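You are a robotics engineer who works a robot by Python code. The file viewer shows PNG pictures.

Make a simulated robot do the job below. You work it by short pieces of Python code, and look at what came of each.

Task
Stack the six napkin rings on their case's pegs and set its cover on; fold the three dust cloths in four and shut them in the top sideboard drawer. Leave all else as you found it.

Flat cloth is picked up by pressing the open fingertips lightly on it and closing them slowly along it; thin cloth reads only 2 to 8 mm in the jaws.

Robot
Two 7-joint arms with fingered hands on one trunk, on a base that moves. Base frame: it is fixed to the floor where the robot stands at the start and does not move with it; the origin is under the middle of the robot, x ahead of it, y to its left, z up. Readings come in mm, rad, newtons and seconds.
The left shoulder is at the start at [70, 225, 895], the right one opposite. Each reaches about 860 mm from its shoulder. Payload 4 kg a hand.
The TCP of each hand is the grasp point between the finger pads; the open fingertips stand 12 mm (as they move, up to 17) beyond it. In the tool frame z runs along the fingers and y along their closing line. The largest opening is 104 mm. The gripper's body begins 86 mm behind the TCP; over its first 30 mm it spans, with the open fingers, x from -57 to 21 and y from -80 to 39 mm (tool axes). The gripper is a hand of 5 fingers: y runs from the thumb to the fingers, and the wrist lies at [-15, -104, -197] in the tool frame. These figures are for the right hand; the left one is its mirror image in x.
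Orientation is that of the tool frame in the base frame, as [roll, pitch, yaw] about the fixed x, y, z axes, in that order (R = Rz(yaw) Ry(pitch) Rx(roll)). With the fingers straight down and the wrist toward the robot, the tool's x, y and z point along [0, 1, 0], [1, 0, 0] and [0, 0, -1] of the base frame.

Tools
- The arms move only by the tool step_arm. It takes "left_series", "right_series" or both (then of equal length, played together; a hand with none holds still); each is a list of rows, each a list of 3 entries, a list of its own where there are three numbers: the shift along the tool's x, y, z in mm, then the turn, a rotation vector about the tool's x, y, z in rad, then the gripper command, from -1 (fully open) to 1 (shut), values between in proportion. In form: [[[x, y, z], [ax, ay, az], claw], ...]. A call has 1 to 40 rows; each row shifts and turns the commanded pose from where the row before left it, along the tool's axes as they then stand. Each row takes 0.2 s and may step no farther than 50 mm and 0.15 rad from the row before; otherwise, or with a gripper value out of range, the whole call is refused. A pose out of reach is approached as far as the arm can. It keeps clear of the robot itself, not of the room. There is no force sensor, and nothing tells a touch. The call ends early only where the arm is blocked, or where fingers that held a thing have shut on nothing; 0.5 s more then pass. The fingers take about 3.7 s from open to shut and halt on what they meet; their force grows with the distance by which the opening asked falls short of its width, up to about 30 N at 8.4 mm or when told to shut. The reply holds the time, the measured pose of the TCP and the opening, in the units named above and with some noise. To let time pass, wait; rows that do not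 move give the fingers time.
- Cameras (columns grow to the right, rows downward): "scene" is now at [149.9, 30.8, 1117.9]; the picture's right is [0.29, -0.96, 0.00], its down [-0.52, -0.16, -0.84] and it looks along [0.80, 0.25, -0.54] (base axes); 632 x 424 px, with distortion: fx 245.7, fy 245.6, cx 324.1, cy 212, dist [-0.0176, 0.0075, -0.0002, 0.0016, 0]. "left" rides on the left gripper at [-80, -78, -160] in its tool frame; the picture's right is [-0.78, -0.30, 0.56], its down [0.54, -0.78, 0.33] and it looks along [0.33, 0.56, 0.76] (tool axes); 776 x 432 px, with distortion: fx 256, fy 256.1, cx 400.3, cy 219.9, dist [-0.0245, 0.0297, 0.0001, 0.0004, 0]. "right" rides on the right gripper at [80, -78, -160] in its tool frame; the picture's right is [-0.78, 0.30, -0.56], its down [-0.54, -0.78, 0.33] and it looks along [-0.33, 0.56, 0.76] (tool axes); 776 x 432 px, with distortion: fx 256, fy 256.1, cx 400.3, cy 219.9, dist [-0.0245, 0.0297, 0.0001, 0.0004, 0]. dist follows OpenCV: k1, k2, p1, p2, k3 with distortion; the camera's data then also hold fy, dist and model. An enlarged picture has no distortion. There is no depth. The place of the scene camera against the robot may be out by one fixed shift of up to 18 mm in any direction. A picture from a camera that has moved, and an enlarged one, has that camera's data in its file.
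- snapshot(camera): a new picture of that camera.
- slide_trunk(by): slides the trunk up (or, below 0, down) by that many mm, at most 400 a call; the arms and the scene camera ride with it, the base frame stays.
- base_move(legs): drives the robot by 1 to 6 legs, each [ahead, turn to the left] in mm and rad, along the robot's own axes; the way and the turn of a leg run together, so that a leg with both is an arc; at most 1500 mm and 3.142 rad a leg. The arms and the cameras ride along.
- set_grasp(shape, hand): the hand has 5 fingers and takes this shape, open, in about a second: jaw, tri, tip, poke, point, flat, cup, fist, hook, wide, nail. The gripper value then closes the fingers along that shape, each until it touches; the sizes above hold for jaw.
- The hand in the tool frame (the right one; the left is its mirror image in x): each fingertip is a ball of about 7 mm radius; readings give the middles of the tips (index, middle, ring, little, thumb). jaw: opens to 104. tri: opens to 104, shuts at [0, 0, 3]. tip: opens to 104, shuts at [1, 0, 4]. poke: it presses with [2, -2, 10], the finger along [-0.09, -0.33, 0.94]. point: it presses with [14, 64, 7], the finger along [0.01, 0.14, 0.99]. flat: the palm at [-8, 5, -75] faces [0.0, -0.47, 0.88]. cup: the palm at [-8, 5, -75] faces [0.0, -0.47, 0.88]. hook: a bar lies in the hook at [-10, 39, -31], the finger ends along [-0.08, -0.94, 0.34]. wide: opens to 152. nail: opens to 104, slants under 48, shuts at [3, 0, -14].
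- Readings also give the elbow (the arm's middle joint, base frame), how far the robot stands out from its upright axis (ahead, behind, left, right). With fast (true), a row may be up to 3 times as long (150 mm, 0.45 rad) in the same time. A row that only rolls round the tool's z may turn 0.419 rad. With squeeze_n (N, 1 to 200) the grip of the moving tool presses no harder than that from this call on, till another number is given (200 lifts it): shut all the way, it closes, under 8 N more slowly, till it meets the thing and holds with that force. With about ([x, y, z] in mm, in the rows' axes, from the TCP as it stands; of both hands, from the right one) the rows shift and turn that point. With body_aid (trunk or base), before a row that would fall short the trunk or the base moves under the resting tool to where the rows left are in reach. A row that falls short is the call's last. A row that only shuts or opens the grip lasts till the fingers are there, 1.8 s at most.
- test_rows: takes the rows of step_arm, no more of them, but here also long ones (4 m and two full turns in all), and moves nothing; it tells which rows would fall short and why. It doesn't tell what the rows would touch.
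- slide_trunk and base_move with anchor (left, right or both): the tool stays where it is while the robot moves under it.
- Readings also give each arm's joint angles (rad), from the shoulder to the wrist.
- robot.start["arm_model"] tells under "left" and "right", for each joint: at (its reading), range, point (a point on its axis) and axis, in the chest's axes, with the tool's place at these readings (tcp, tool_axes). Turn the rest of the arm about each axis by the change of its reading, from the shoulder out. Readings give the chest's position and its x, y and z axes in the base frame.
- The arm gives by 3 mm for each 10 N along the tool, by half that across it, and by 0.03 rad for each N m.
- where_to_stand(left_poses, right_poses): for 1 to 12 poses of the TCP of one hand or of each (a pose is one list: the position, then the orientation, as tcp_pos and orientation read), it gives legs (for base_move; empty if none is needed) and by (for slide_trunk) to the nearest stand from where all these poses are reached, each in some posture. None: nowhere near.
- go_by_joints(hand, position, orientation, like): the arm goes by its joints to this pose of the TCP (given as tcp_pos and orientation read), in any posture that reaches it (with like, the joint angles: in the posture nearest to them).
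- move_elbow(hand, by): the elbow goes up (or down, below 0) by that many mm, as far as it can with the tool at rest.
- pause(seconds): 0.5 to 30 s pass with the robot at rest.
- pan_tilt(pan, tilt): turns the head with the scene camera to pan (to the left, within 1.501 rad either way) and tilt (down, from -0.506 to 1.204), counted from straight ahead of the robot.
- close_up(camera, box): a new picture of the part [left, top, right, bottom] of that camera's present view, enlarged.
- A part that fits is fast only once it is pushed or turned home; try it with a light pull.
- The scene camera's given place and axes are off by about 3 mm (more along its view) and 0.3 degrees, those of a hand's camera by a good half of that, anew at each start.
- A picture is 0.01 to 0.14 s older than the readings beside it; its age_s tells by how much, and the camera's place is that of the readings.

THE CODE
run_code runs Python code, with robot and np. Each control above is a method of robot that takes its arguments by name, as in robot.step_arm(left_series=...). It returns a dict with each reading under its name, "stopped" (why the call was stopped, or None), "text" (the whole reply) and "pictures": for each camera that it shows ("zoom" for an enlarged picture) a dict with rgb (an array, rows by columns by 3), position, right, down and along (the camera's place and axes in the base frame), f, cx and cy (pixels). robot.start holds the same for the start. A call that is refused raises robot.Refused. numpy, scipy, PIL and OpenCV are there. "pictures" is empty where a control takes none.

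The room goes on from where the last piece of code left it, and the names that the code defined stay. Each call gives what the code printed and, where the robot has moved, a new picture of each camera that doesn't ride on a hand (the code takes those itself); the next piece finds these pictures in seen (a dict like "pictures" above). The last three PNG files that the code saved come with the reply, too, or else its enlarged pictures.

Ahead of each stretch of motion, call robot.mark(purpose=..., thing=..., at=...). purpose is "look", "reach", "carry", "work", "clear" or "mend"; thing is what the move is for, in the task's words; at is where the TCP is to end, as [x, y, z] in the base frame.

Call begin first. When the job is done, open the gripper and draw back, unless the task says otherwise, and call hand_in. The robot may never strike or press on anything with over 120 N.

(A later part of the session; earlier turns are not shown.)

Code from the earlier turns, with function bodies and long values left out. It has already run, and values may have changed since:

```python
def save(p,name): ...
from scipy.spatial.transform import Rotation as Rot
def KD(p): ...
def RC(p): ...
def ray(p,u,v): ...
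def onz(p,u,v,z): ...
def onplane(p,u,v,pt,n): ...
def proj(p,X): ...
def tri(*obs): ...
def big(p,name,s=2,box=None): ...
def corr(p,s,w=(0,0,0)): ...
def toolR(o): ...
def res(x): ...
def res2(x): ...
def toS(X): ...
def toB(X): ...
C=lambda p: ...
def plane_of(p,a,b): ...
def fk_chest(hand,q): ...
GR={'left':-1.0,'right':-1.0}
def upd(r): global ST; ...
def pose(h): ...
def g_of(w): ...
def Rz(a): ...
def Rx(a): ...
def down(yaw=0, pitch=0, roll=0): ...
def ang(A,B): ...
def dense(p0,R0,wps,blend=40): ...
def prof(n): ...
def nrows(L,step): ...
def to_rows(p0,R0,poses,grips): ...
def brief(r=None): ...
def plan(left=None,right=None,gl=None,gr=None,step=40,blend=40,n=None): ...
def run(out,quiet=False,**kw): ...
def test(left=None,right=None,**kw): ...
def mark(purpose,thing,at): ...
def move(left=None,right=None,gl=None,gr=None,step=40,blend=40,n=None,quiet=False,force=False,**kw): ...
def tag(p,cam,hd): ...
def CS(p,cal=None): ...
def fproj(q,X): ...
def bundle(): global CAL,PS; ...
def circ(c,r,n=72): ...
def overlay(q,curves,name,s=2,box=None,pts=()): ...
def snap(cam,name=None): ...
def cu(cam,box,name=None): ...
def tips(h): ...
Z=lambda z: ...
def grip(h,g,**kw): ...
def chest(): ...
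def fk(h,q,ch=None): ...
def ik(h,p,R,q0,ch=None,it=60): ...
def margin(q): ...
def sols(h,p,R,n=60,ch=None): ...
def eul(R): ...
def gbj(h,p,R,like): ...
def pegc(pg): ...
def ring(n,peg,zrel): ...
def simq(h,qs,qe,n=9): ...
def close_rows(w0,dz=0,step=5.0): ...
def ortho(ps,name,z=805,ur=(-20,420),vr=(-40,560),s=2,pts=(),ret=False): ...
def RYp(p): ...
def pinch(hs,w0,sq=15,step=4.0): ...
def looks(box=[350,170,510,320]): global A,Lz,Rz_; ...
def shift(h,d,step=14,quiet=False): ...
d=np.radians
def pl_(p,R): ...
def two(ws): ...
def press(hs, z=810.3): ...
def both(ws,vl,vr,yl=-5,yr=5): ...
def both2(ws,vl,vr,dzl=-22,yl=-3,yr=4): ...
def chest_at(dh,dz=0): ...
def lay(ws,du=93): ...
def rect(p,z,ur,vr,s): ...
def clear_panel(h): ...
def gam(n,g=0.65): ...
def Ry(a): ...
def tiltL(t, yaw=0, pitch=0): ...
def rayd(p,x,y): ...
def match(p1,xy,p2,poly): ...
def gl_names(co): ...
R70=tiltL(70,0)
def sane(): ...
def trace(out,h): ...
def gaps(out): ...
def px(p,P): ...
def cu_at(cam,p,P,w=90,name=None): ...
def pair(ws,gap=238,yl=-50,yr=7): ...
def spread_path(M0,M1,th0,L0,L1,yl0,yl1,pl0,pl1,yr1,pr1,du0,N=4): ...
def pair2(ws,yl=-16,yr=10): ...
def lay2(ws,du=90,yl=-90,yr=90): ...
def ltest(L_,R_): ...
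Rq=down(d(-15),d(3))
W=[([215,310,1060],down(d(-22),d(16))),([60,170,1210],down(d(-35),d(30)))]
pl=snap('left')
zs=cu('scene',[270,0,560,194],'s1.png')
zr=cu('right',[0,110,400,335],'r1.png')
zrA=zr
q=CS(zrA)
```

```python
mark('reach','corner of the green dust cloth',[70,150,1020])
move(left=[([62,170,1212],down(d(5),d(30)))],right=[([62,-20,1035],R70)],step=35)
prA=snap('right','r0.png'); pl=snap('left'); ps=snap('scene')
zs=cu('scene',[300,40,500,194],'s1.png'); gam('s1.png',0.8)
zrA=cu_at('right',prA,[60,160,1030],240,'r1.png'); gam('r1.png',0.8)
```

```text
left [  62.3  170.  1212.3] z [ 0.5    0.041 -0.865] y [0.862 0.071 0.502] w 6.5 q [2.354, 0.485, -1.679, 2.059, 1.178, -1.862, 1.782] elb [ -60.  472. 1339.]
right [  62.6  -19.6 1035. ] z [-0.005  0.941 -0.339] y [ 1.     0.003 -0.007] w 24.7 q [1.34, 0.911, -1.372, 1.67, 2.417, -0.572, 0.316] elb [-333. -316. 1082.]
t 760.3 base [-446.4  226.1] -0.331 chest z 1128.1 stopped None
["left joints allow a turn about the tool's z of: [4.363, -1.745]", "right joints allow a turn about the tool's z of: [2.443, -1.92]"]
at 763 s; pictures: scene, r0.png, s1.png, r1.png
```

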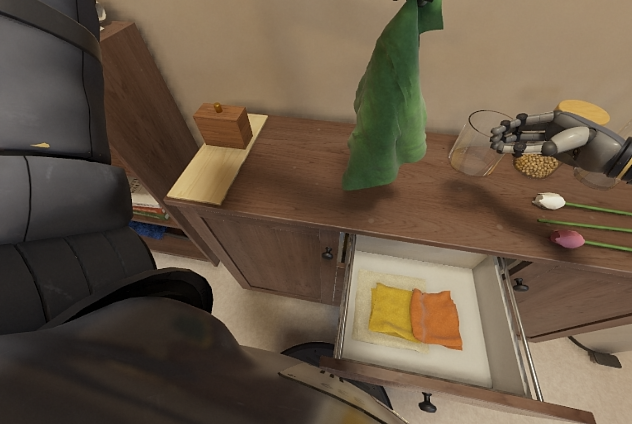

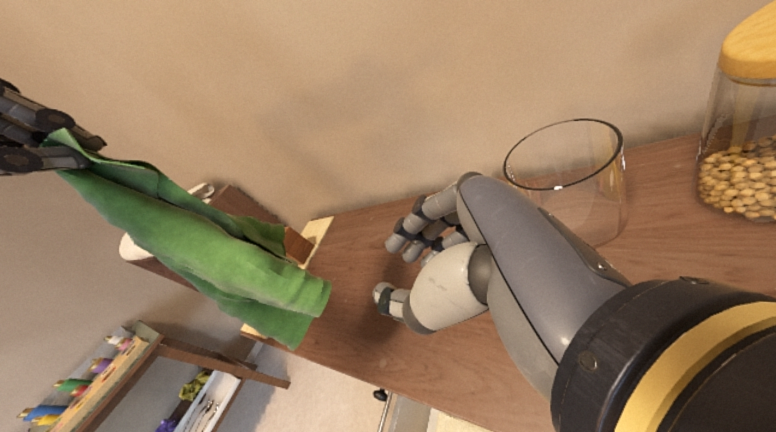

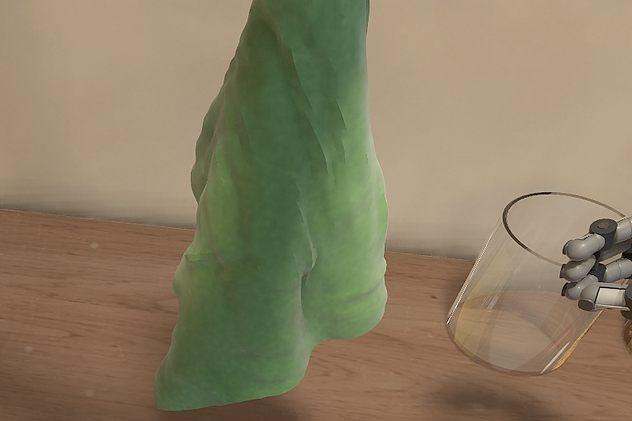

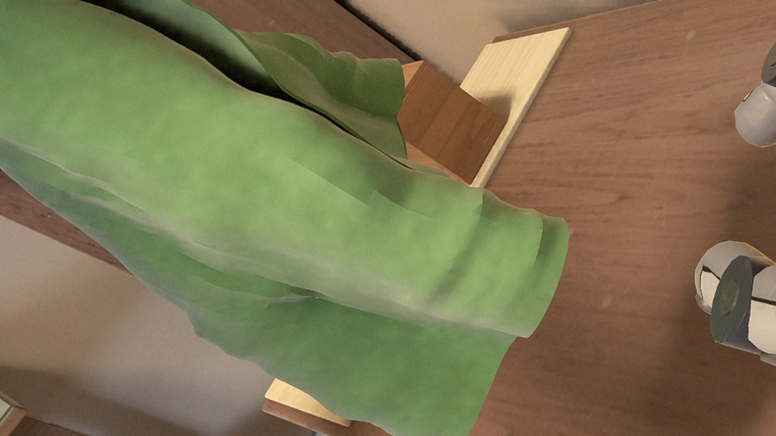

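```python
zrB=cu('right',[160,240,360,370],'r1.png'); gam('r1.png',0.8)
save(pl,'l0.png')
zsB=cu('scene',[335,130,435,197],'s1.png'); gam('s1.png',0.8)
print(tri((CS(zs),157,409),(CS(prA),293,350)))
```

```text
(array([  1.985, 237.984, 920.262]), [5.3, 5.3])
at 763 s; pictures: r1.png, l0.png, s1.png
```

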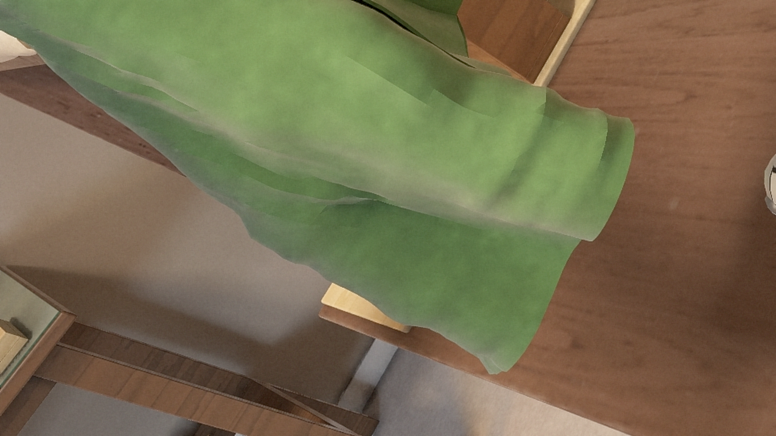

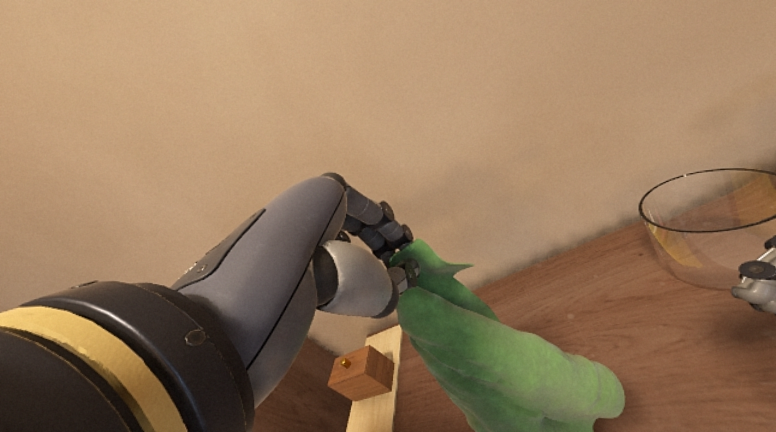

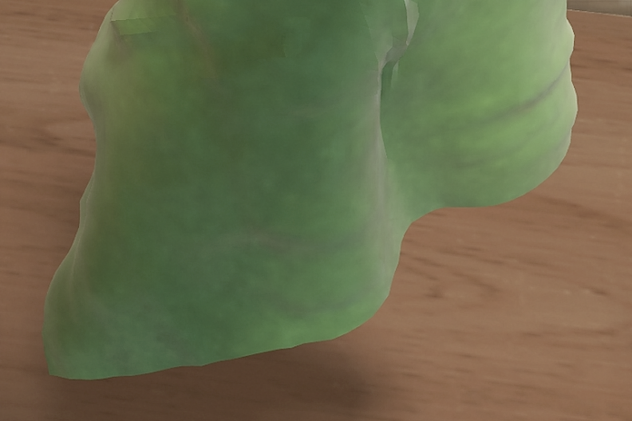

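```python
Rg=Rz(d(12))@tiltL(78)
mark('reach','top corner of the green dust cloth',[70,143,1186])
move(right=[([86,62,1203],Rg)],step=40)
prA=snap('right','r0.png'); pl=snap('left'); ps=snap('scene')
zrA=cu_at('right',prA,[68,150,1190],200,'r1.png'); gam('r1.png',0.7)
zlA=cu('left',[370,220,510,320],'l1.png'); gam('l1.png',0.7)
zsA=cu('scene',[385,0,485,67],'s1.png'); gam('s1.png',0.7)
```

```text
left [  62.3  169.8 1212.1] z [ 0.5    0.038 -0.865] y [0.862 0.069 0.502] w 6.5 q [2.356, 0.485, -1.676, 2.058, 1.18, -1.862, 1.777] elb [ -60.  472. 1338.]
right [  85.8   62.1 1203.1] z [-0.197  0.957 -0.213] y [0.979 0.202 0.004] w 24.7 q [1.546, 0.616, -1.208, 1.445, 2.445, -0.808, 0.557] elb [-245. -269. 1127.]
t 764.6 base [-446.4  226.1] -0.331 chest z 1126.7 stopped None
["right joints allow a turn about the tool's z of: [1.745, -1.745]"]
at 765 s; pictures: scene, r1.png, l1.png, s1.png
```

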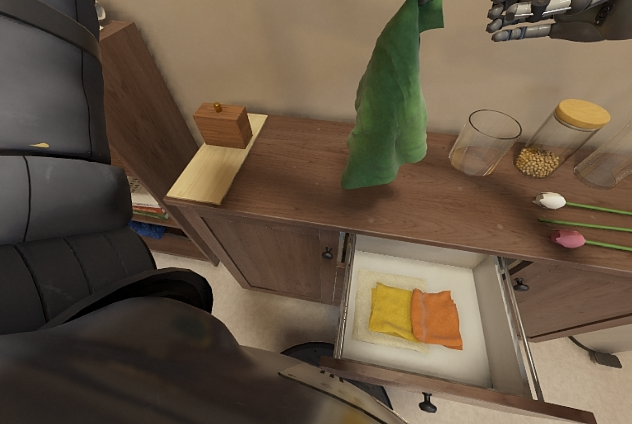

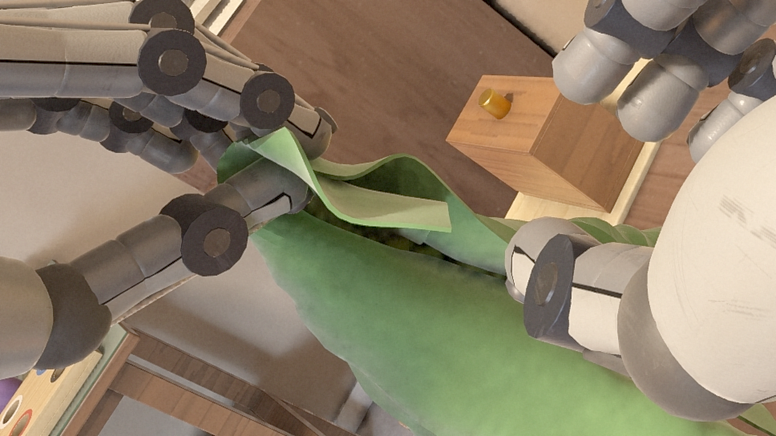

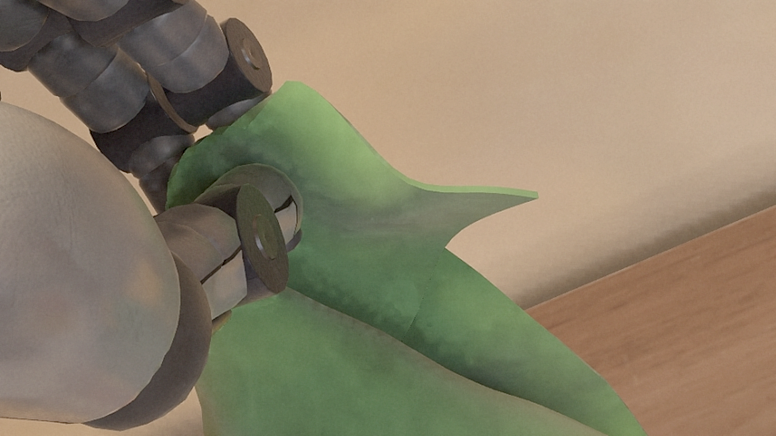

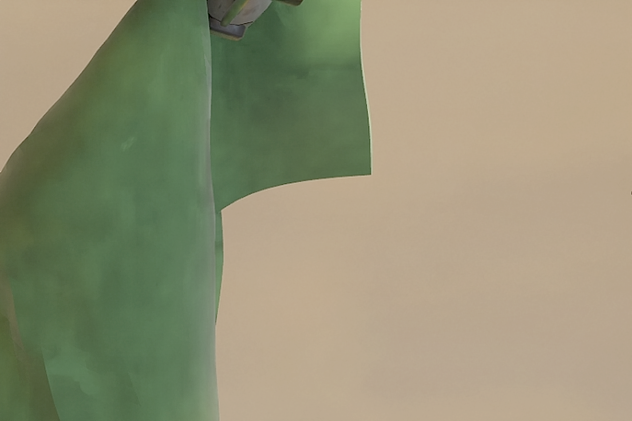

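```python
print('FR',tri((CS(zsA),371,175),(CS(zlA),538,196),(CS(zrA),450,231)))
for xy in [(400,228),(345,218),(315,190),(286,128)]:
    print('e1',match(zrA,xy,zlA,[(538,194),(420,186),(385,165),(330,103),(298,82)]))
for xy in [(500,210),(465,228),(446,248)]:
    print('e2',match(zlA,xy,zsA,[(371,175),(320,178),(265,190),(221,210)]))
print(tips('left').round())
```

```text
FR (array([  71.04 ,  132.574, 1181.855]), [1.7, 2.0, 0.4])
e1 (array([  65.9,  138.1, 1192.3]), 0.1, array([469., 189.]))
e1 (array([  61.5,  143.3, 1204.1]), 0.0, array([405., 177.]))
e1 (array([  63.6,  145.4, 1213.9]), 0.0, array([360., 137.]))
e1 (array([  72.4,  151.2, 1225.1]), 1.6, array([298.,  82.]))
e2 (array([  68.4,  137.3, 1183.3]), 0.0, array([356., 176.]))
e2 (array([  69.4,  144.9, 1182.1]), 0.0, array([315., 179.]))
e2 (array([  67.5,  149.4, 1181.6]), 0.0, array([292., 184.]))
[[  76.  164. 1215.]
 [  71.  180. 1214.]
 [  65.  197. 1215.]
 [  60.  211. 1226.]
 [  63.  167. 1213.]]
at 765 s; pictures: none, as the robot has not moved
```

```python
G=np.array([68,141.5,1189.5])
move(right=[(G-Rg[:,2]*30,Rg),(G,Rg)],gr=g_of(22),step=20,quiet=True)
rows=[[[0,0,0.7],[0,0,0],g_of(w)] for w in (18,14)]+[[[0,0,0],[0,0,0],1.0]]
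run({'right_series':rows},squeeze_n=16); GR['right']=1.0
prA=snap('right'); pl=snap('left'); ps=snap('scene')
zrA=cu_at('right',prA,[68,150,1190],160,'r1.png'); gam('r1.png',0.7)
zlA=cu('left',[370,200,550,330],'l1.png'); gam('l1.png',0.7)
zsA=cu('scene',[385,0,485,67],'s1.png'); gam('s1.png',0.7)
```

```text
left [  62.3  169.9 1212.4] z [ 0.5    0.038 -0.865] y [0.862 0.069 0.502] w 6.5 q [2.356, 0.485, -1.676, 2.058, 1.18, -1.862, 1.777] elb [ -60.  472. 1338.]
right [  67.4  142.4 1189.7] z [-0.207  0.956 -0.206] y [0.977 0.212 0.003] w 9.5 q [1.562, 0.552, -1.286, 1.613, 2.327, -0.593, 0.714] elb [-229. -255. 1130.]
t 768.0 base [-446.4  226.1] -0.331 chest z 1126.7 stopped None
["right joints allow a turn about the tool's z of: [2.094, -2.094]"]
at 768 s; pictures: scene, r1.png, l1.png, s1.png
```

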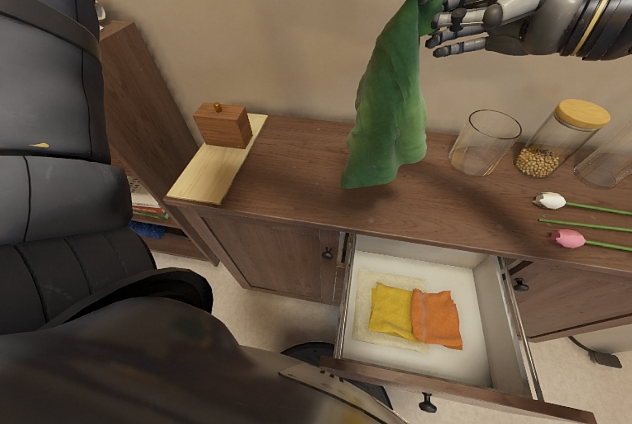

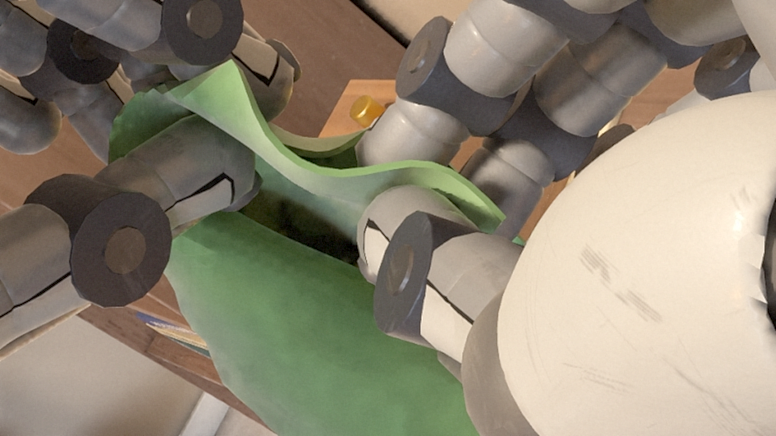

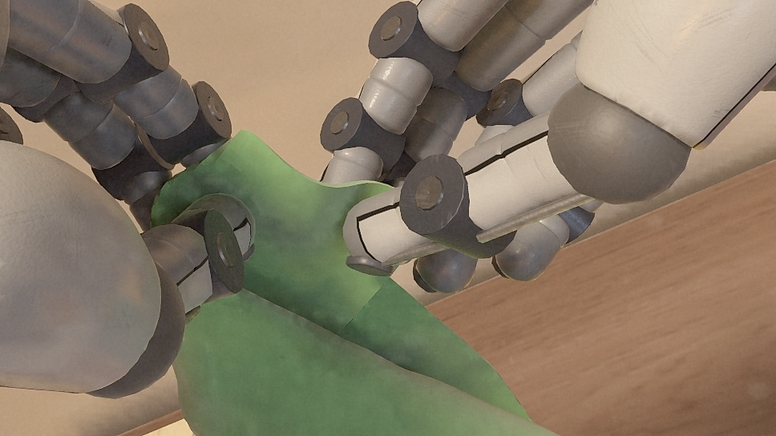

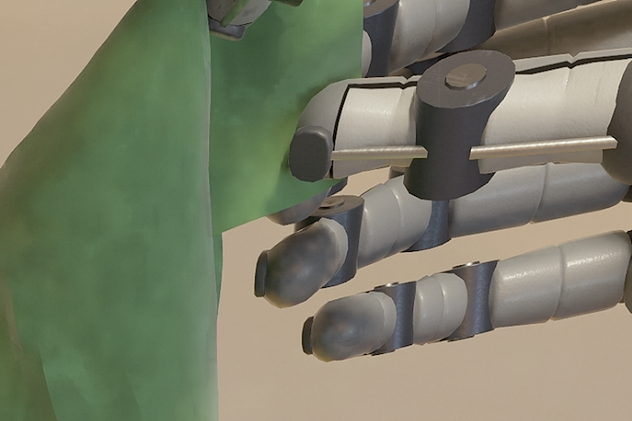

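```python
mark('clear','green dust cloth',[40,215,1260])
move(left=[([60,172,1214],down(d(5),d(30)))],gl=g_of(28),n=4,quiet=True)
move(left=[([42,215,1255],down(d(0),d(28)))],step=30,quiet=True)
WL=[([45,310,1190],tiltL(-35,0,14)),([60,330,1040],tiltL(-68,-3))]
WR=[([62,120,1205],tiltL(35,12,14)),([58,105,1228],tiltL(-8,12,28))]
test(left=WL,right=WR); gaps(plan(WL,WR))
mark('work','green dust cloth',[58,105,1228])
move(left=WL,right=WR,gl=g_of(24),step=40)
prA=snap('right','r0.png'); pl=snap('left','l0.png'); ps=snap('scene')
zs=cu('scene',[310,0,600,194],'s1.png'); gam('s1.png',0.8)
```

```text
15 every row is in reach
left fingertips at the last pose, as now bent (base frame): [[474.0, 503.0, 1044.0], [471.0, 509.0, 1029.0], [467.0, 518.0, 1014.0], [458.0, 532.0, 1005.0], [437.0, 482.0, 1037.0]]
right fingertips at the last pose, as now bent (base frame): [[584.0, 323.0, 1228.0], [595.0, 310.0, 1230.0], [604.0, 295.0, 1233.0], [612.0, 284.0, 1247.0], [581.0, 310.0, 1227.0]]
tcp gap [103. 109. 120. 132. 146. 162. 178. 191. 203. 216. 232. 249. 268. 286. 293.]
cam gap [199. 198. 200. 205. 212. 221. 231. 240. 250. 261. 275. 291. 308. 324. 331.]
left [  59.4  330.2 1039.4] z [-0.001 -0.928 -0.372] y [ 0.999 -0.02   0.047] w 22.4 q [2.051, 1.868, -2.098, 2.346, 1.593, -0.325, 1.122] elb [-266.  738. 1082.]
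right [  58.3  105.5 1228.4] z [ 0.453 -0.028 -0.891] y [0.868 0.241 0.433] w 4.2 q [2.531, 0.379, -1.897, 1.855, 1.403, -0.838, 1.133] elb [-312. -171. 1381.]
t 775.8 base [-446.4  226.1] -0.331 chest z 1128.0 stopped None
["left joints allow a turn about the tool's z of: [0.0, -2.793]", "right joints allow a turn about the tool's z of: [2.094, -2.793]"]
at 779 s; pictures: scene, r0.png, l0.png, s1.png
```

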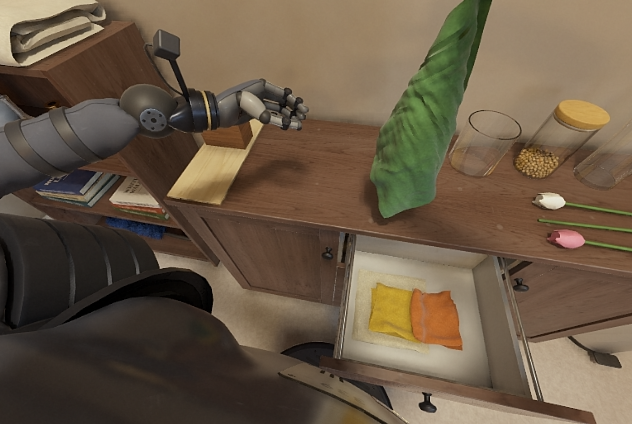

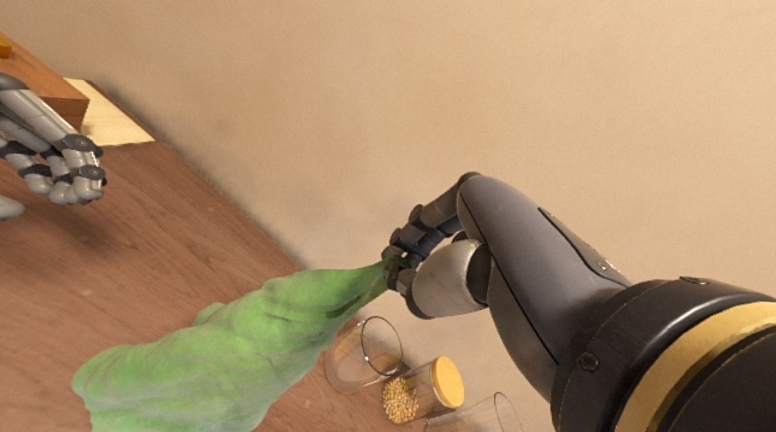

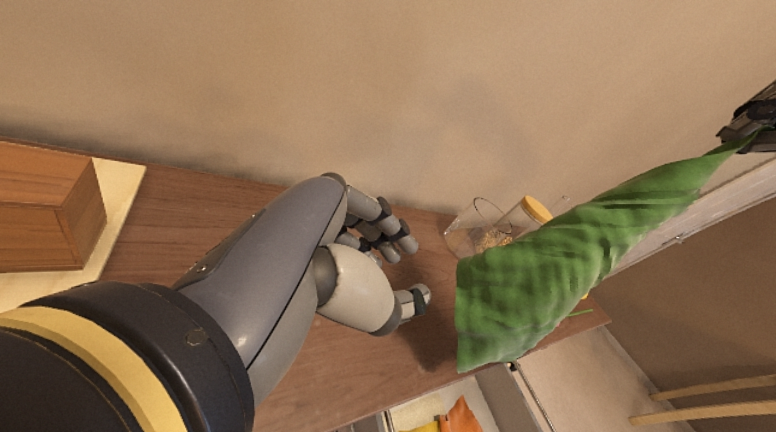

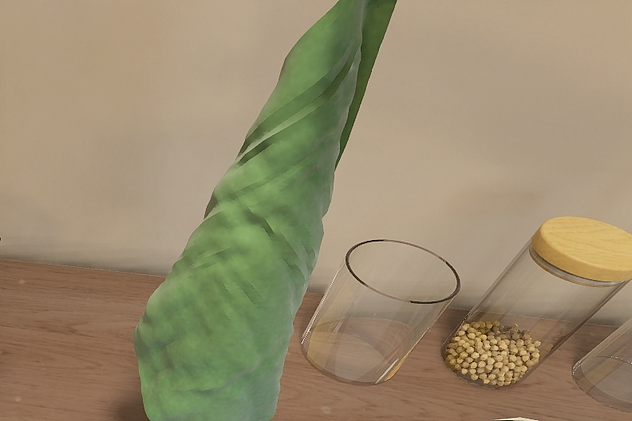

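```python
WR=[([25,108,1215],down(d(70),d(26))),([-8,110,1205],down(d(130),d(24)))]
test(right=WR)
mark('work','green dust cloth',[-8,110,1205])
move(right=WR,step=40)
prA=snap('right','r0.png'); pl=snap('left','l0.png'); ps=snap('scene')
zs=cu('scene',[330,0,630,260],'s1.png'); gam('s1.png',0.8)
```

```text
19 every row is in reach
right fingertips at the last pose, as now bent (base frame): [[514.0, 274.0, 1205.0], [522.0, 289.0, 1204.0], [530.0, 305.0, 1206.0], [536.0, 319.0, 1218.0], [528.0, 276.0, 1203.0]]
left [  59.1  330.4 1039.7] z [ 0.001 -0.927 -0.374] y [ 0.999 -0.018  0.047] w 22.4 q [2.051, 1.868, -2.098, 2.346, 1.592, -0.326, 1.126] elb [-266.  738. 1082.]
right [  -8.9  110.4 1204.6] z [-0.256  0.31  -0.916] y [-0.595  0.696  0.402] w 1.9 q [1.806, 0.04, -1.187, 0.773, 2.641, -2.011, -1.297] elb [-150. -111. 1213.]
t 786.2 base [-446.4  226.1] -0.331 chest z 1128.2 stopped None
["right joints allow a turn about the tool's z of: [3.84, 0.0]"]
at 788 s; pictures: scene, r0.png, l0.png, s1.png
```

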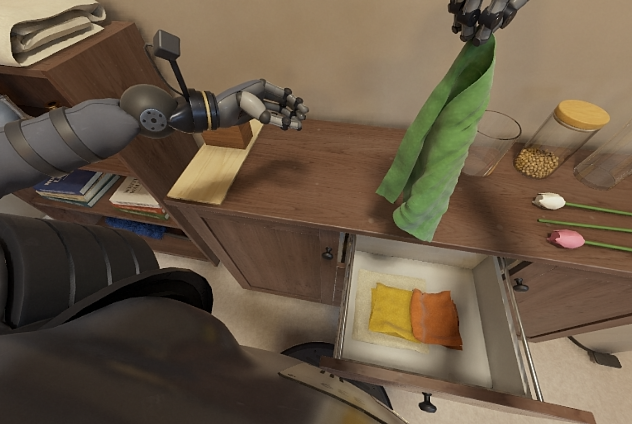

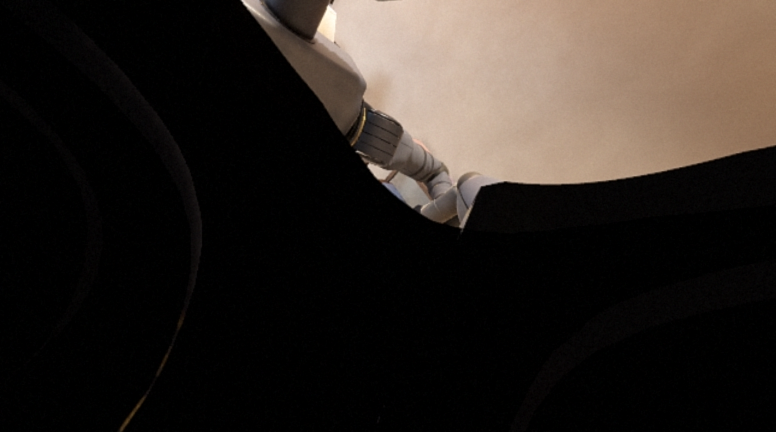

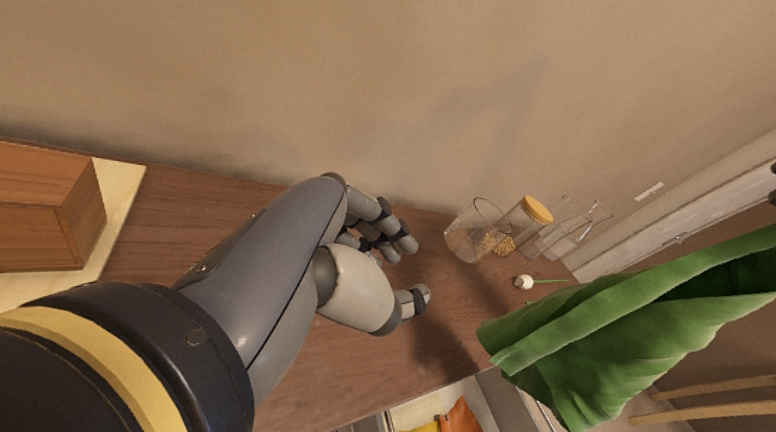

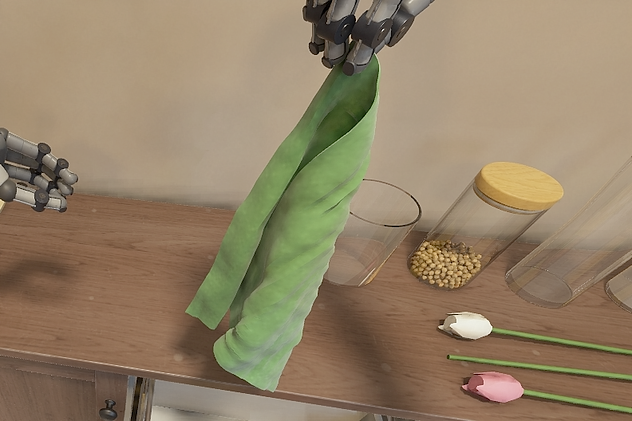

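```python
zsA=cu('scene',[360,160,440,214],'s1.png'); gam('s1.png',0.7)
zlA=cu('left',[465,300,625,400],'l1.png'); gam('l1.png',0.7)
zlB=cu('left',[560,200,776,340],'l2.png'); gam('l2.png',0.7)
```

```text
at 788 s; pictures: s1.png, l1.png, l2.png
```

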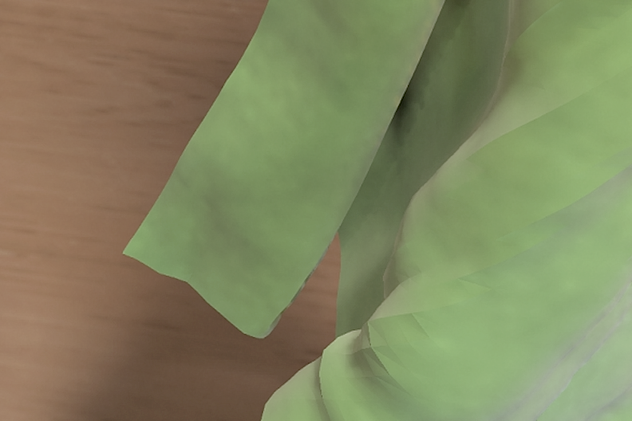

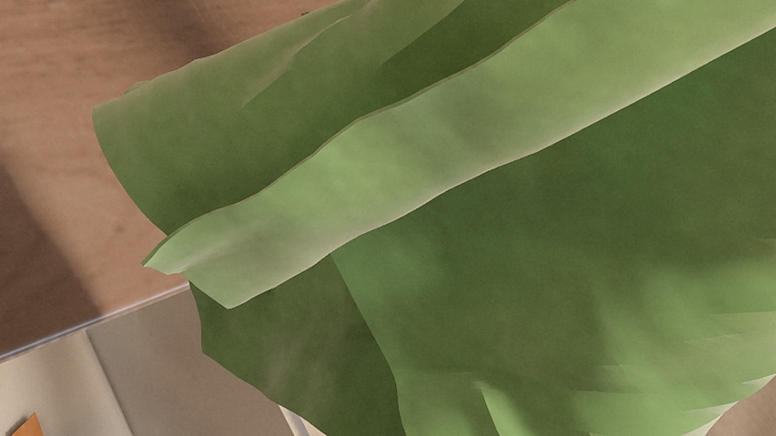

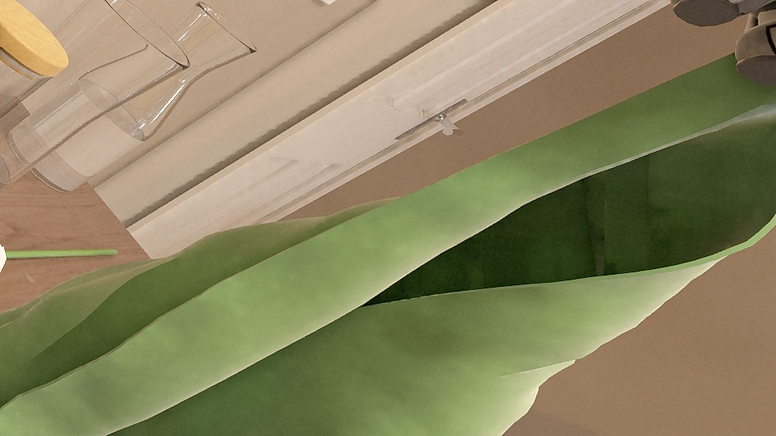

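```python
C=tri((CS(zsA),123,253),(CS(zlA),142,264)); print('corner',C)
print('fold end',tri((CS(zsA),264,337),(CS(zlA),229,308)))
print('mid',tri((CS(zsA),187,281),(CS(zlA),182,274)))
for xy in [(165,238),(200,215),(260,192),(355,120)]:
    print('edge',match(zlA,xy,zsA,[(123,253),(160,195),(185,148),(240,60),(268,0)]))
print(np.linalg.norm(C[0]-pose('right')[0]))
```

```text
corner (array([ -5.14 , 175.357, 940.406]), [0.1, 0.1])
fold end (array([-21.314, 140.157, 933.908]), [1.1, 1.1])
mid (array([-10.357, 159.476, 938.871]), [0.4, 0.4])
edge (array([ -2. , 172.2, 949.1]), 0.1, array([143., 222.]))
edge (array([ -0.8, 169.3, 960.8]), 0.0, array([164., 187.]))
edge (array([ -2.3, 166.8, 979. ]), 0.2, array([190., 141.]))
edge (array([   2.7,  159.4, 1009.1]), 0.1, array([253.,  33.]))
272.08314306282125
at 788 s; pictures: none, as the robot has not moved
```

```python
Rl=Rz(d(-18))@tiltL(-70)
G=np.array([-6.5,163.5,950.5])
test(left=[(G-Rl[:,2]*85,Rl),(G,Rl)])
mark('reach','second corner of the green dust cloth',G)
move(left=[(G-Rl[:,2]*90,Rl),(G-Rl[:,2]*36,Rl)],step=35)
pl=snap('left','l0.png'); ps=snap('scene')
zlC=cu_at('left',pl,G,160,'l1.png'); gam('l1.png',0.7)
zsC=cu('scene',[340,150,440,217],'s1.png'); gam('s1.png',0.7)
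print(px(zlC,C[0]),px(zsC,C[0]))
```

```text
7 every row is in reach
left fingertips at the last pose, as now bent (base frame): [[516.0, 322.0, 954.0], [514.0, 327.0, 938.0], [512.0, 337.0, 924.0], [508.0, 353.0, 914.0], [477.0, 313.0, 949.0]]
left [  4.  195.8 962.8] z [-0.291 -0.894 -0.342] y [ 0.951 -0.31   0.002] w 22.4 q [1.445, 1.381, -1.873, 2.321, 2.721, 0.11, -0.082] elb [-127.  690. 1111.]
right [  -8.2  110.3 1204.3] z [-0.256  0.31  -0.916] y [-0.592  0.698  0.402] w 1.9 q [1.808, 0.038, -1.185, 0.768, 2.641, -2.012, -1.293] elb [-150. -110. 1212.]
t 790.1 base [-446.4  226.1] -0.331 chest z 1126.7 stopped None
["left joints allow a turn about the tool's z of: [0.0, 0.0]"]
[313.179 260.194] [224.023 263.735]
at 790 s; pictures: scene, l0.png, l1.png, s1.png
```

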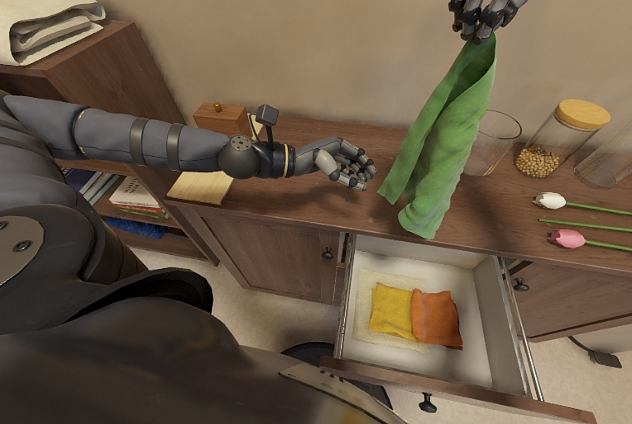

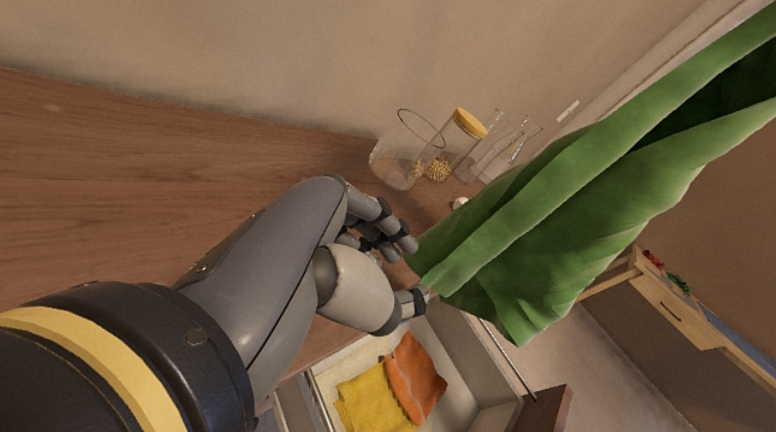

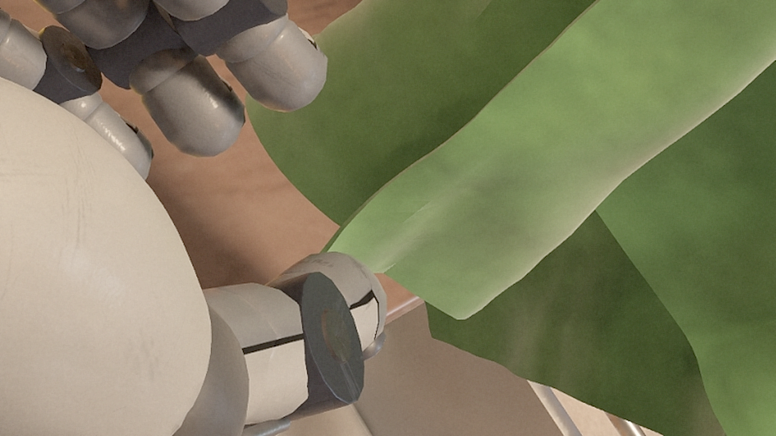

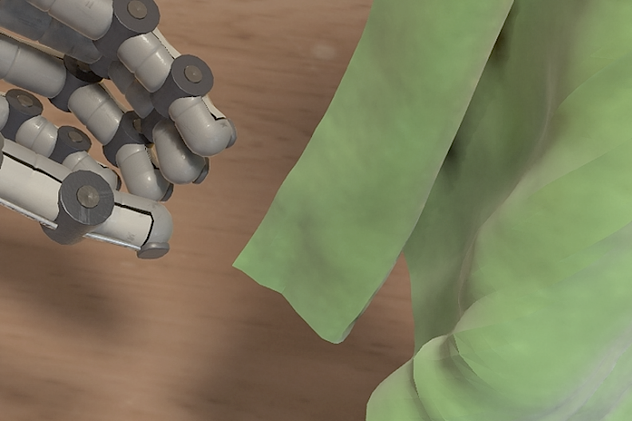

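```python
G=np.array([-6.5,161.5,951])
move(left=[(G,Rl)],step=20,quiet=True)
rows=[[[0,0,1],[0,0,0],g_of(w)] for w in (18,14)]+[[[0,0,0],[0,0,0],1.0]]
run({'left_series':rows},squeeze_n=16); GR['left']=1.0
pl=snap('left'); ps=snap('scene')
zlC=cu_at('left',pl,G,160,'l1.png'); gam('l1.png',0.7)
zsC=cu('scene',[350,150,450,217],'s1.png'); gam('s1.png',0.7)
zsD=cu('scene',[440,10,520,64],'s2.png'); gam('s2.png',0.7)
```

```text
left [ -7.3 159.7 951. ] z [-0.292 -0.893 -0.342] y [ 0.95  -0.312  0.002] w 0.0 q [1.496, 1.236, -1.981, 2.33, 2.644, 0.272, 0.0] elb [ -89.  662. 1110.]
right [  -8.1  109.9 1203.9] z [-0.256  0.31  -0.916] y [-0.592  0.698  0.402] w 1.9 q [1.806, 0.04, -1.185, 0.77, 2.639, -2.012, -1.295] elb [-150. -111. 1212.]
t 793.7 base [-446.4  226.1] -0.331 chest z 1127.4 stopped None
["left joints allow a turn about the tool's z of: [0.0, -0.349]"]
at 795 s; pictures: scene, l1.png, s1.png, s2.png
```

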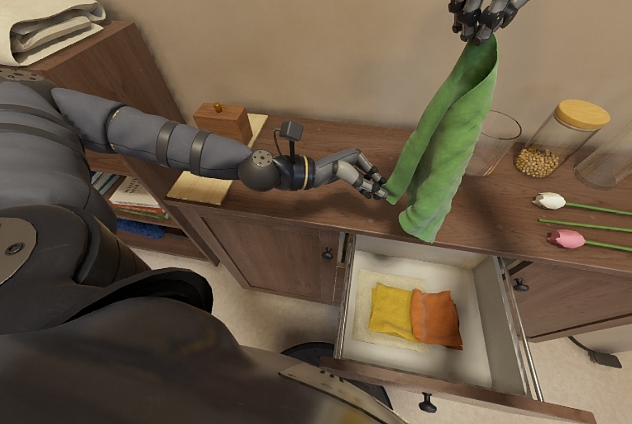

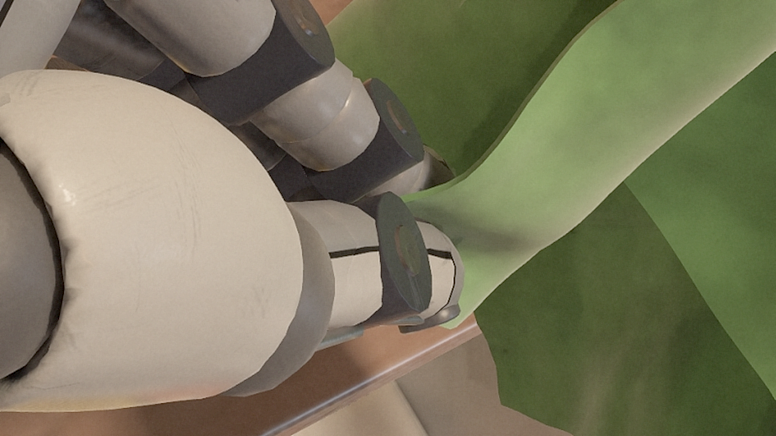

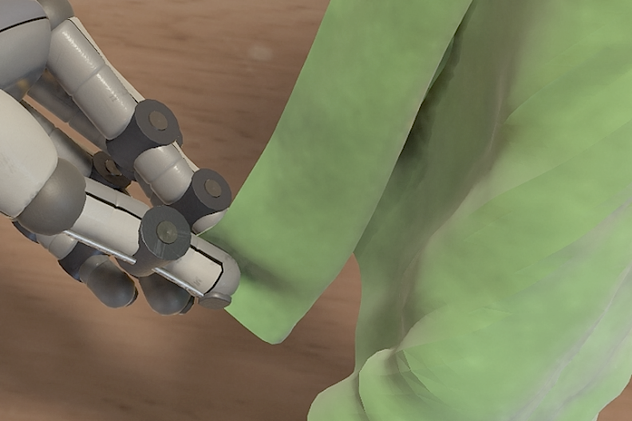

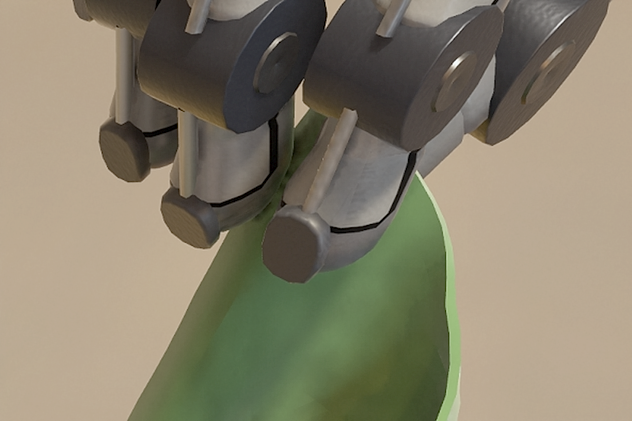

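```python
from scipy.spatial.transform import Slerp
def slerp(A,B,s_): return Slerp([0,1],Rot.from_matrix([A,B]))(s_).as_matrix()
def RRy(yaw,lean,pitch=0): return Ry(-d(lean))@down(d(yaw),d(pitch))
PL0,RL0=pose('left'); PR0,RR0=pose('right')
M0=(PL0+PR0)/2; M1=np.array([95,137,1125.]); RL1=down(d(-6),d(18)); RR1=RRy(108,16,0)
Ls=[];Rs_=[]
for k in range(1,5):
    s_=k/4; th=d(11+79*s_); L=257-12*min(1,s_*2); M=M0*(1-s_)+M1*s_; e=np.array([0,np.sin(th),-np.cos(th)])
    Ls.append((M+e*L/2,slerp(RL0,RL1,s_))); Rs_.append((M-e*L/2,slerp(RR0,RR1,s_)))
SPW=dict(left=Ls,right=Rs_)
test(**SPW); gaps(plan(**SPW))
```

```text
13 left hand would fall short: row 3, 4, 5, 6, 7, 8, 9, 10, 11, 12, 13 (row 3: joint 3, 5 at its end (1 is at the shoulder); short by 11.0 mm and 0.07 rad; another posture of the arm reaches the last pose; with body_aid the robot looks for a place from which the rows are in reach)
left fingertips at the last pose, as now bent (base frame): [[531.0, 460.0, 1120.0], [521.0, 470.0, 1120.0], [510.0, 484.0, 1123.0], [501.0, 496.0, 1136.0], [518.0, 458.0, 1118.0]]
right fingertips at the last pose, as now bent (base frame): [[656.0, 260.0, 1119.0], [666.0, 272.0, 1124.0], [678.0, 283.0, 1132.0], [682.0, 294.0, 1147.0], [667.0, 259.0, 1126.0]]
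tcp gap [255. 251. 249. 247. 244. 243. 242. 241. 242. 242. 241. 243. 245.]
cam gap [424. 423. 420. 415. 406. 395. 382. 366. 349. 329. 306. 287. 280.]
at 795 s; pictures: scene
```

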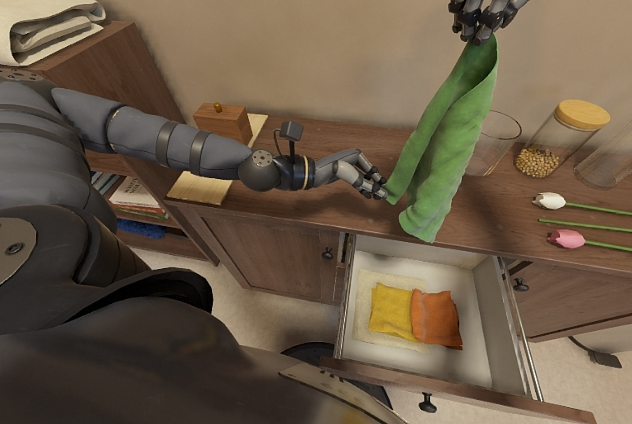

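```python
def mk(azs,tl,M1,RR1,RL1=down(d(-6),d(18)),Mmid=None):
    Ls=[];Rs_=[]
    for k in range(1,5):
        s_=k/4; th=d(11+79*s_); L=257-12*min(1,s_*2); M=M0*(1-s_)+M1*s_+(np.array(Mmid)*np.sin(np.pi*s_) if Mmid is not None else 0); e=np.array([0,np.sin(th),-np.cos(th)])
        Rk=RL1 if k==4 else Rz(d(azs[k-1]))@tiltL(tl[k-1],0,6*(k-1))
        Ls.append((M+e*L/2,Rk)); Rs_.append((M-e*L/2,slerp(RR0,RR1,s_)))
    return dict(left=Ls,right=Rs_)
for azs,tl,Mm in [((0,0,0),(-70,-50,-25),None),((10,10,3),(-70,-50,-25),None),((0,0,0),(-72,-55,-28),[25,0,0]),((15,15,5),(-75,-55,-28),[25,0,0]),((-10,-10,-8),(-75,-55,-28),[30,0,0])]:
    SPW=mk(azs,tl,M1,RR1,Mmid=Mm)
    o_=plan(**SPW); print(azs,tl,Mm,robot.test_rows(**o_)['text'][:170].replace('\n',' '))
```

```text
(0, 0, 0) (-70, -50, -25) None left hand would fall short: row 5, 6, 7, 8, 9, 10, 11, 12, 13, 14, 15 (row 5: joint 3, 4, 5 at its end (1 is at the shoulder); short by 21.0 mm and 0.122 rad; another pos
(10, 10, 3) (-70, -50, -25) None left hand would fall short: row 4, 5, 6, 7, 8, 9, 10, 11, 12, 13, 14, 15, 16 (row 4: joint 4, 5 at its end (1 is at the shoulder); short by 4.0 mm and 0.035 rad; another 
(0, 0, 0) (-72, -55, -28) [25, 0, 0] left hand would fall short: row 5, 6, 7, 8, 9, 10, 11, 12, 13, 14, 15 (row 5: joint 3, 5 at its end (1 is at the shoulder); short by 22.0 mm and 0.105 rad; another postur
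(15, 15, 5) (-75, -55, -28) [25, 0, 0] left hand would fall short: row 5, 6, 7, 8, 9, 10, 11, 12, 13, 14, 15, 16, 17 (row 5: joint 4 at its end (1 is at the shoulder); short by 4.0 mm and 0.035 rad; another po
(-10, -10, -8) (-75, -55, -28) [30, 0, 0] left hand would fall short: row 5, 6, 7, 8, 9, 10, 11, 12, 13, 14, 15 (row 5: joint 3, 5 at its end (1 is at the shoulder); short by 19.0 mm and 0.105 rad; another postur
at 795 s; pictures: scene
```

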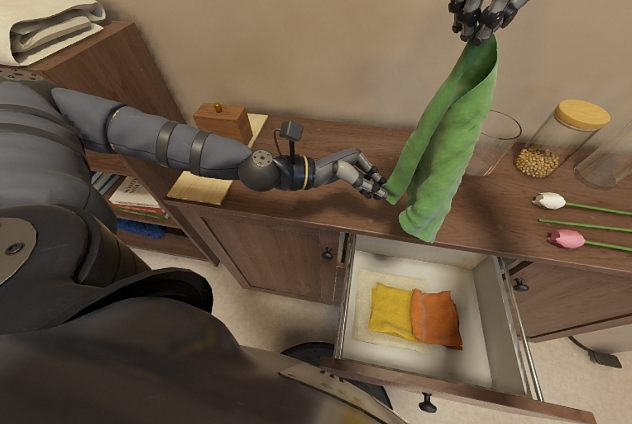

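```python
for azs,tl,Mm in [((-35,-30,-18),(-70,-50,-25),None),((-45,-35,-20),(-70,-50,-25),[20,0,0]),((-45,-40,-25),(-62,-42,-20),[20,0,0]),((-55,-45,-25),(-70,-45,-22),[20,0,0]),((-35,-35,-20),(-55,-35,-18),[20,0,0])]:
    SPW=mk(azs,tl,M1,RR1,Mmid=Mm)
    o_=plan(**SPW); print(azs,tl,Mm,robot.test_rows(**o_)['text'][:170].replace('\n',' '))
for j in robot.start['arm_model']['left']['joints'] if 'joints' in robot.start['arm_model']['left'] else [robot.start['arm_model']['left']]: print(j)
```

```text
(-35, -30, -18) (-70, -50, -25) None every row is in reach left fingertips at the last pose, as now bent (base frame): [[531.0, 460.0, 1120.0], [522.0, 470.0, 1119.0], [511.0, 484.0, 1123.0], [501.0, 496.0, 
(-45, -35, -20) (-70, -50, -25) [20, 0, 0] every row is in reach left fingertips at the last pose, as now bent (base frame): [[531.0, 460.0, 1120.0], [521.0, 471.0, 1119.0], [510.0, 484.0, 1123.0], [501.0, 496.0, 
(-45, -40, -25) (-62, -42, -20) [20, 0, 0] every row is in reach left fingertips at the last pose, as now bent (base frame): [[531.0, 460.0, 1120.0], [521.0, 470.0, 1119.0], [510.0, 484.0, 1123.0], [501.0, 496.0, 
(-55, -45, -25) (-70, -45, -22) [20, 0, 0] every row is in reach left fingertips at the last pose, as now bent (base frame): [[531.0, 459.0, 1120.0], [522.0, 470.0, 1119.0], [511.0, 484.0, 1123.0], [501.0, 496.0, 
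(-35, -35, -20) (-55, -35, -18) [20, 0, 0] every row is in reach left fingertips at the last pose, as now bent (base frame): [[531.0, 460.0, 1120.0], [522.0, 470.0, 1119.0], [511.0, 484.0, 1123.0], [501.0, 496.0, 
{'at': [-0.30648, 1.09135, 0.89431, 2.44416, 1.31109, -1.70554, 0.47089], 'range': [[-1.15192, 2.96706], [-0.40143, 2.56563], [-2.56563, 2.56563], [0.03491, 2.51327], [-2.86234, 2.86234], [-2.00713, 2.00713], [-3.00197, 3.00197]], 'point': [[69.9, 154.9, 0.1], [69.9, 224.9, 0.1], [56.1, 312.7, -43.4], [40.1, 524.9, -135.6], [112.5, 497.2, -70.6], [244.1, 402.5, 64.2], [277.2, 402.5, 20.3]], 'axis': [[0.0, -1.0, -0.0002], [0.9534, 0.0, -0.3016], [0.1391, -0.8873, 0.4397], [0.576, -0.2886, -0.7648], [-0.6239, 0.4492, -0.6395], [-0.3624, -0.8913, -0.2724], [-0.6022, 0.0009, 0.7984]], 'slides': [False, False, False, False, False, False, False], 'tcp': [348.6, 387.3, -132.9], 'tool_axes': [[0.0003, 1.0, -0.0009], [1.0, -0.0003, 0.0005], [0.0005, -0.0009, -1.0]]}
at 795 s; pictures: scene
```

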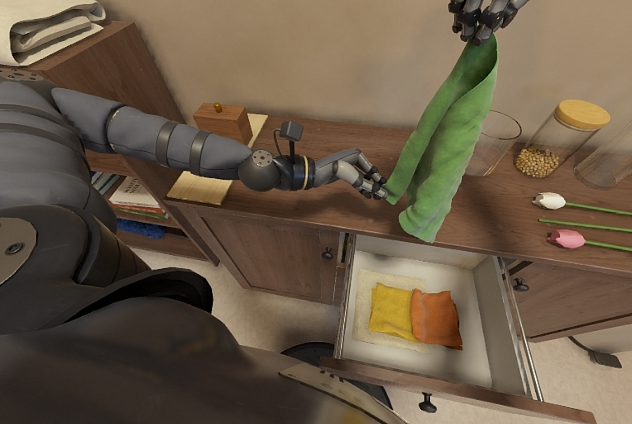

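```python
SPW=mk((-42,-35,-20),(-64,-44,-22),M1,RR1,Mmid=[20,0,0])
gaps(plan(**SPW))
mark('work','green dust cloth',[95,259,1125])
move(**SPW,step=30)
pl=snap('left','l0.png'); ps=snap('scene'); pr=snap('right','r0.png')
zs=cu('scene',[290,20,550,220],'s1.png'); gam('s1.png',0.8)
```

```text
tcp gap [256. 252. 250. 248. 246. 244. 243. 242. 241. 241. 241. 242. 242. 241. 242. 244. 245.]
cam gap [428. 435. 443. 450. 450. 445. 440. 432. 420. 407. 392. 375. 354. 331. 307. 288. 280.]
left [  96.5  259.  1123.9] z [ 0.302 -0.029 -0.953] y [ 0.948 -0.097  0.304] w 0.0 q [2.211, 0.941, -1.723, 2.243, 1.14, -1.564, 1.491] elb [ -63.  599. 1252.]
right [  94.7   15.2 1124.6] z [ 0.272  0.004 -0.962] y [-0.298  0.951 -0.081] w 1.9 q [1.916, 0.298, -1.546, 1.016, 2.327, -1.536, -1.484] elb [-194. -184. 1238.]
t 799.6 base [-446.4  226.1] -0.331 chest z 1128.3 stopped None
["left joints allow a turn about the tool's z of: [4.189, -1.92]", "right joints allow a turn about the tool's z of: [4.538, -0.698]"]
at 800 s; pictures: scene, l0.png, r0.png, s1.png
```

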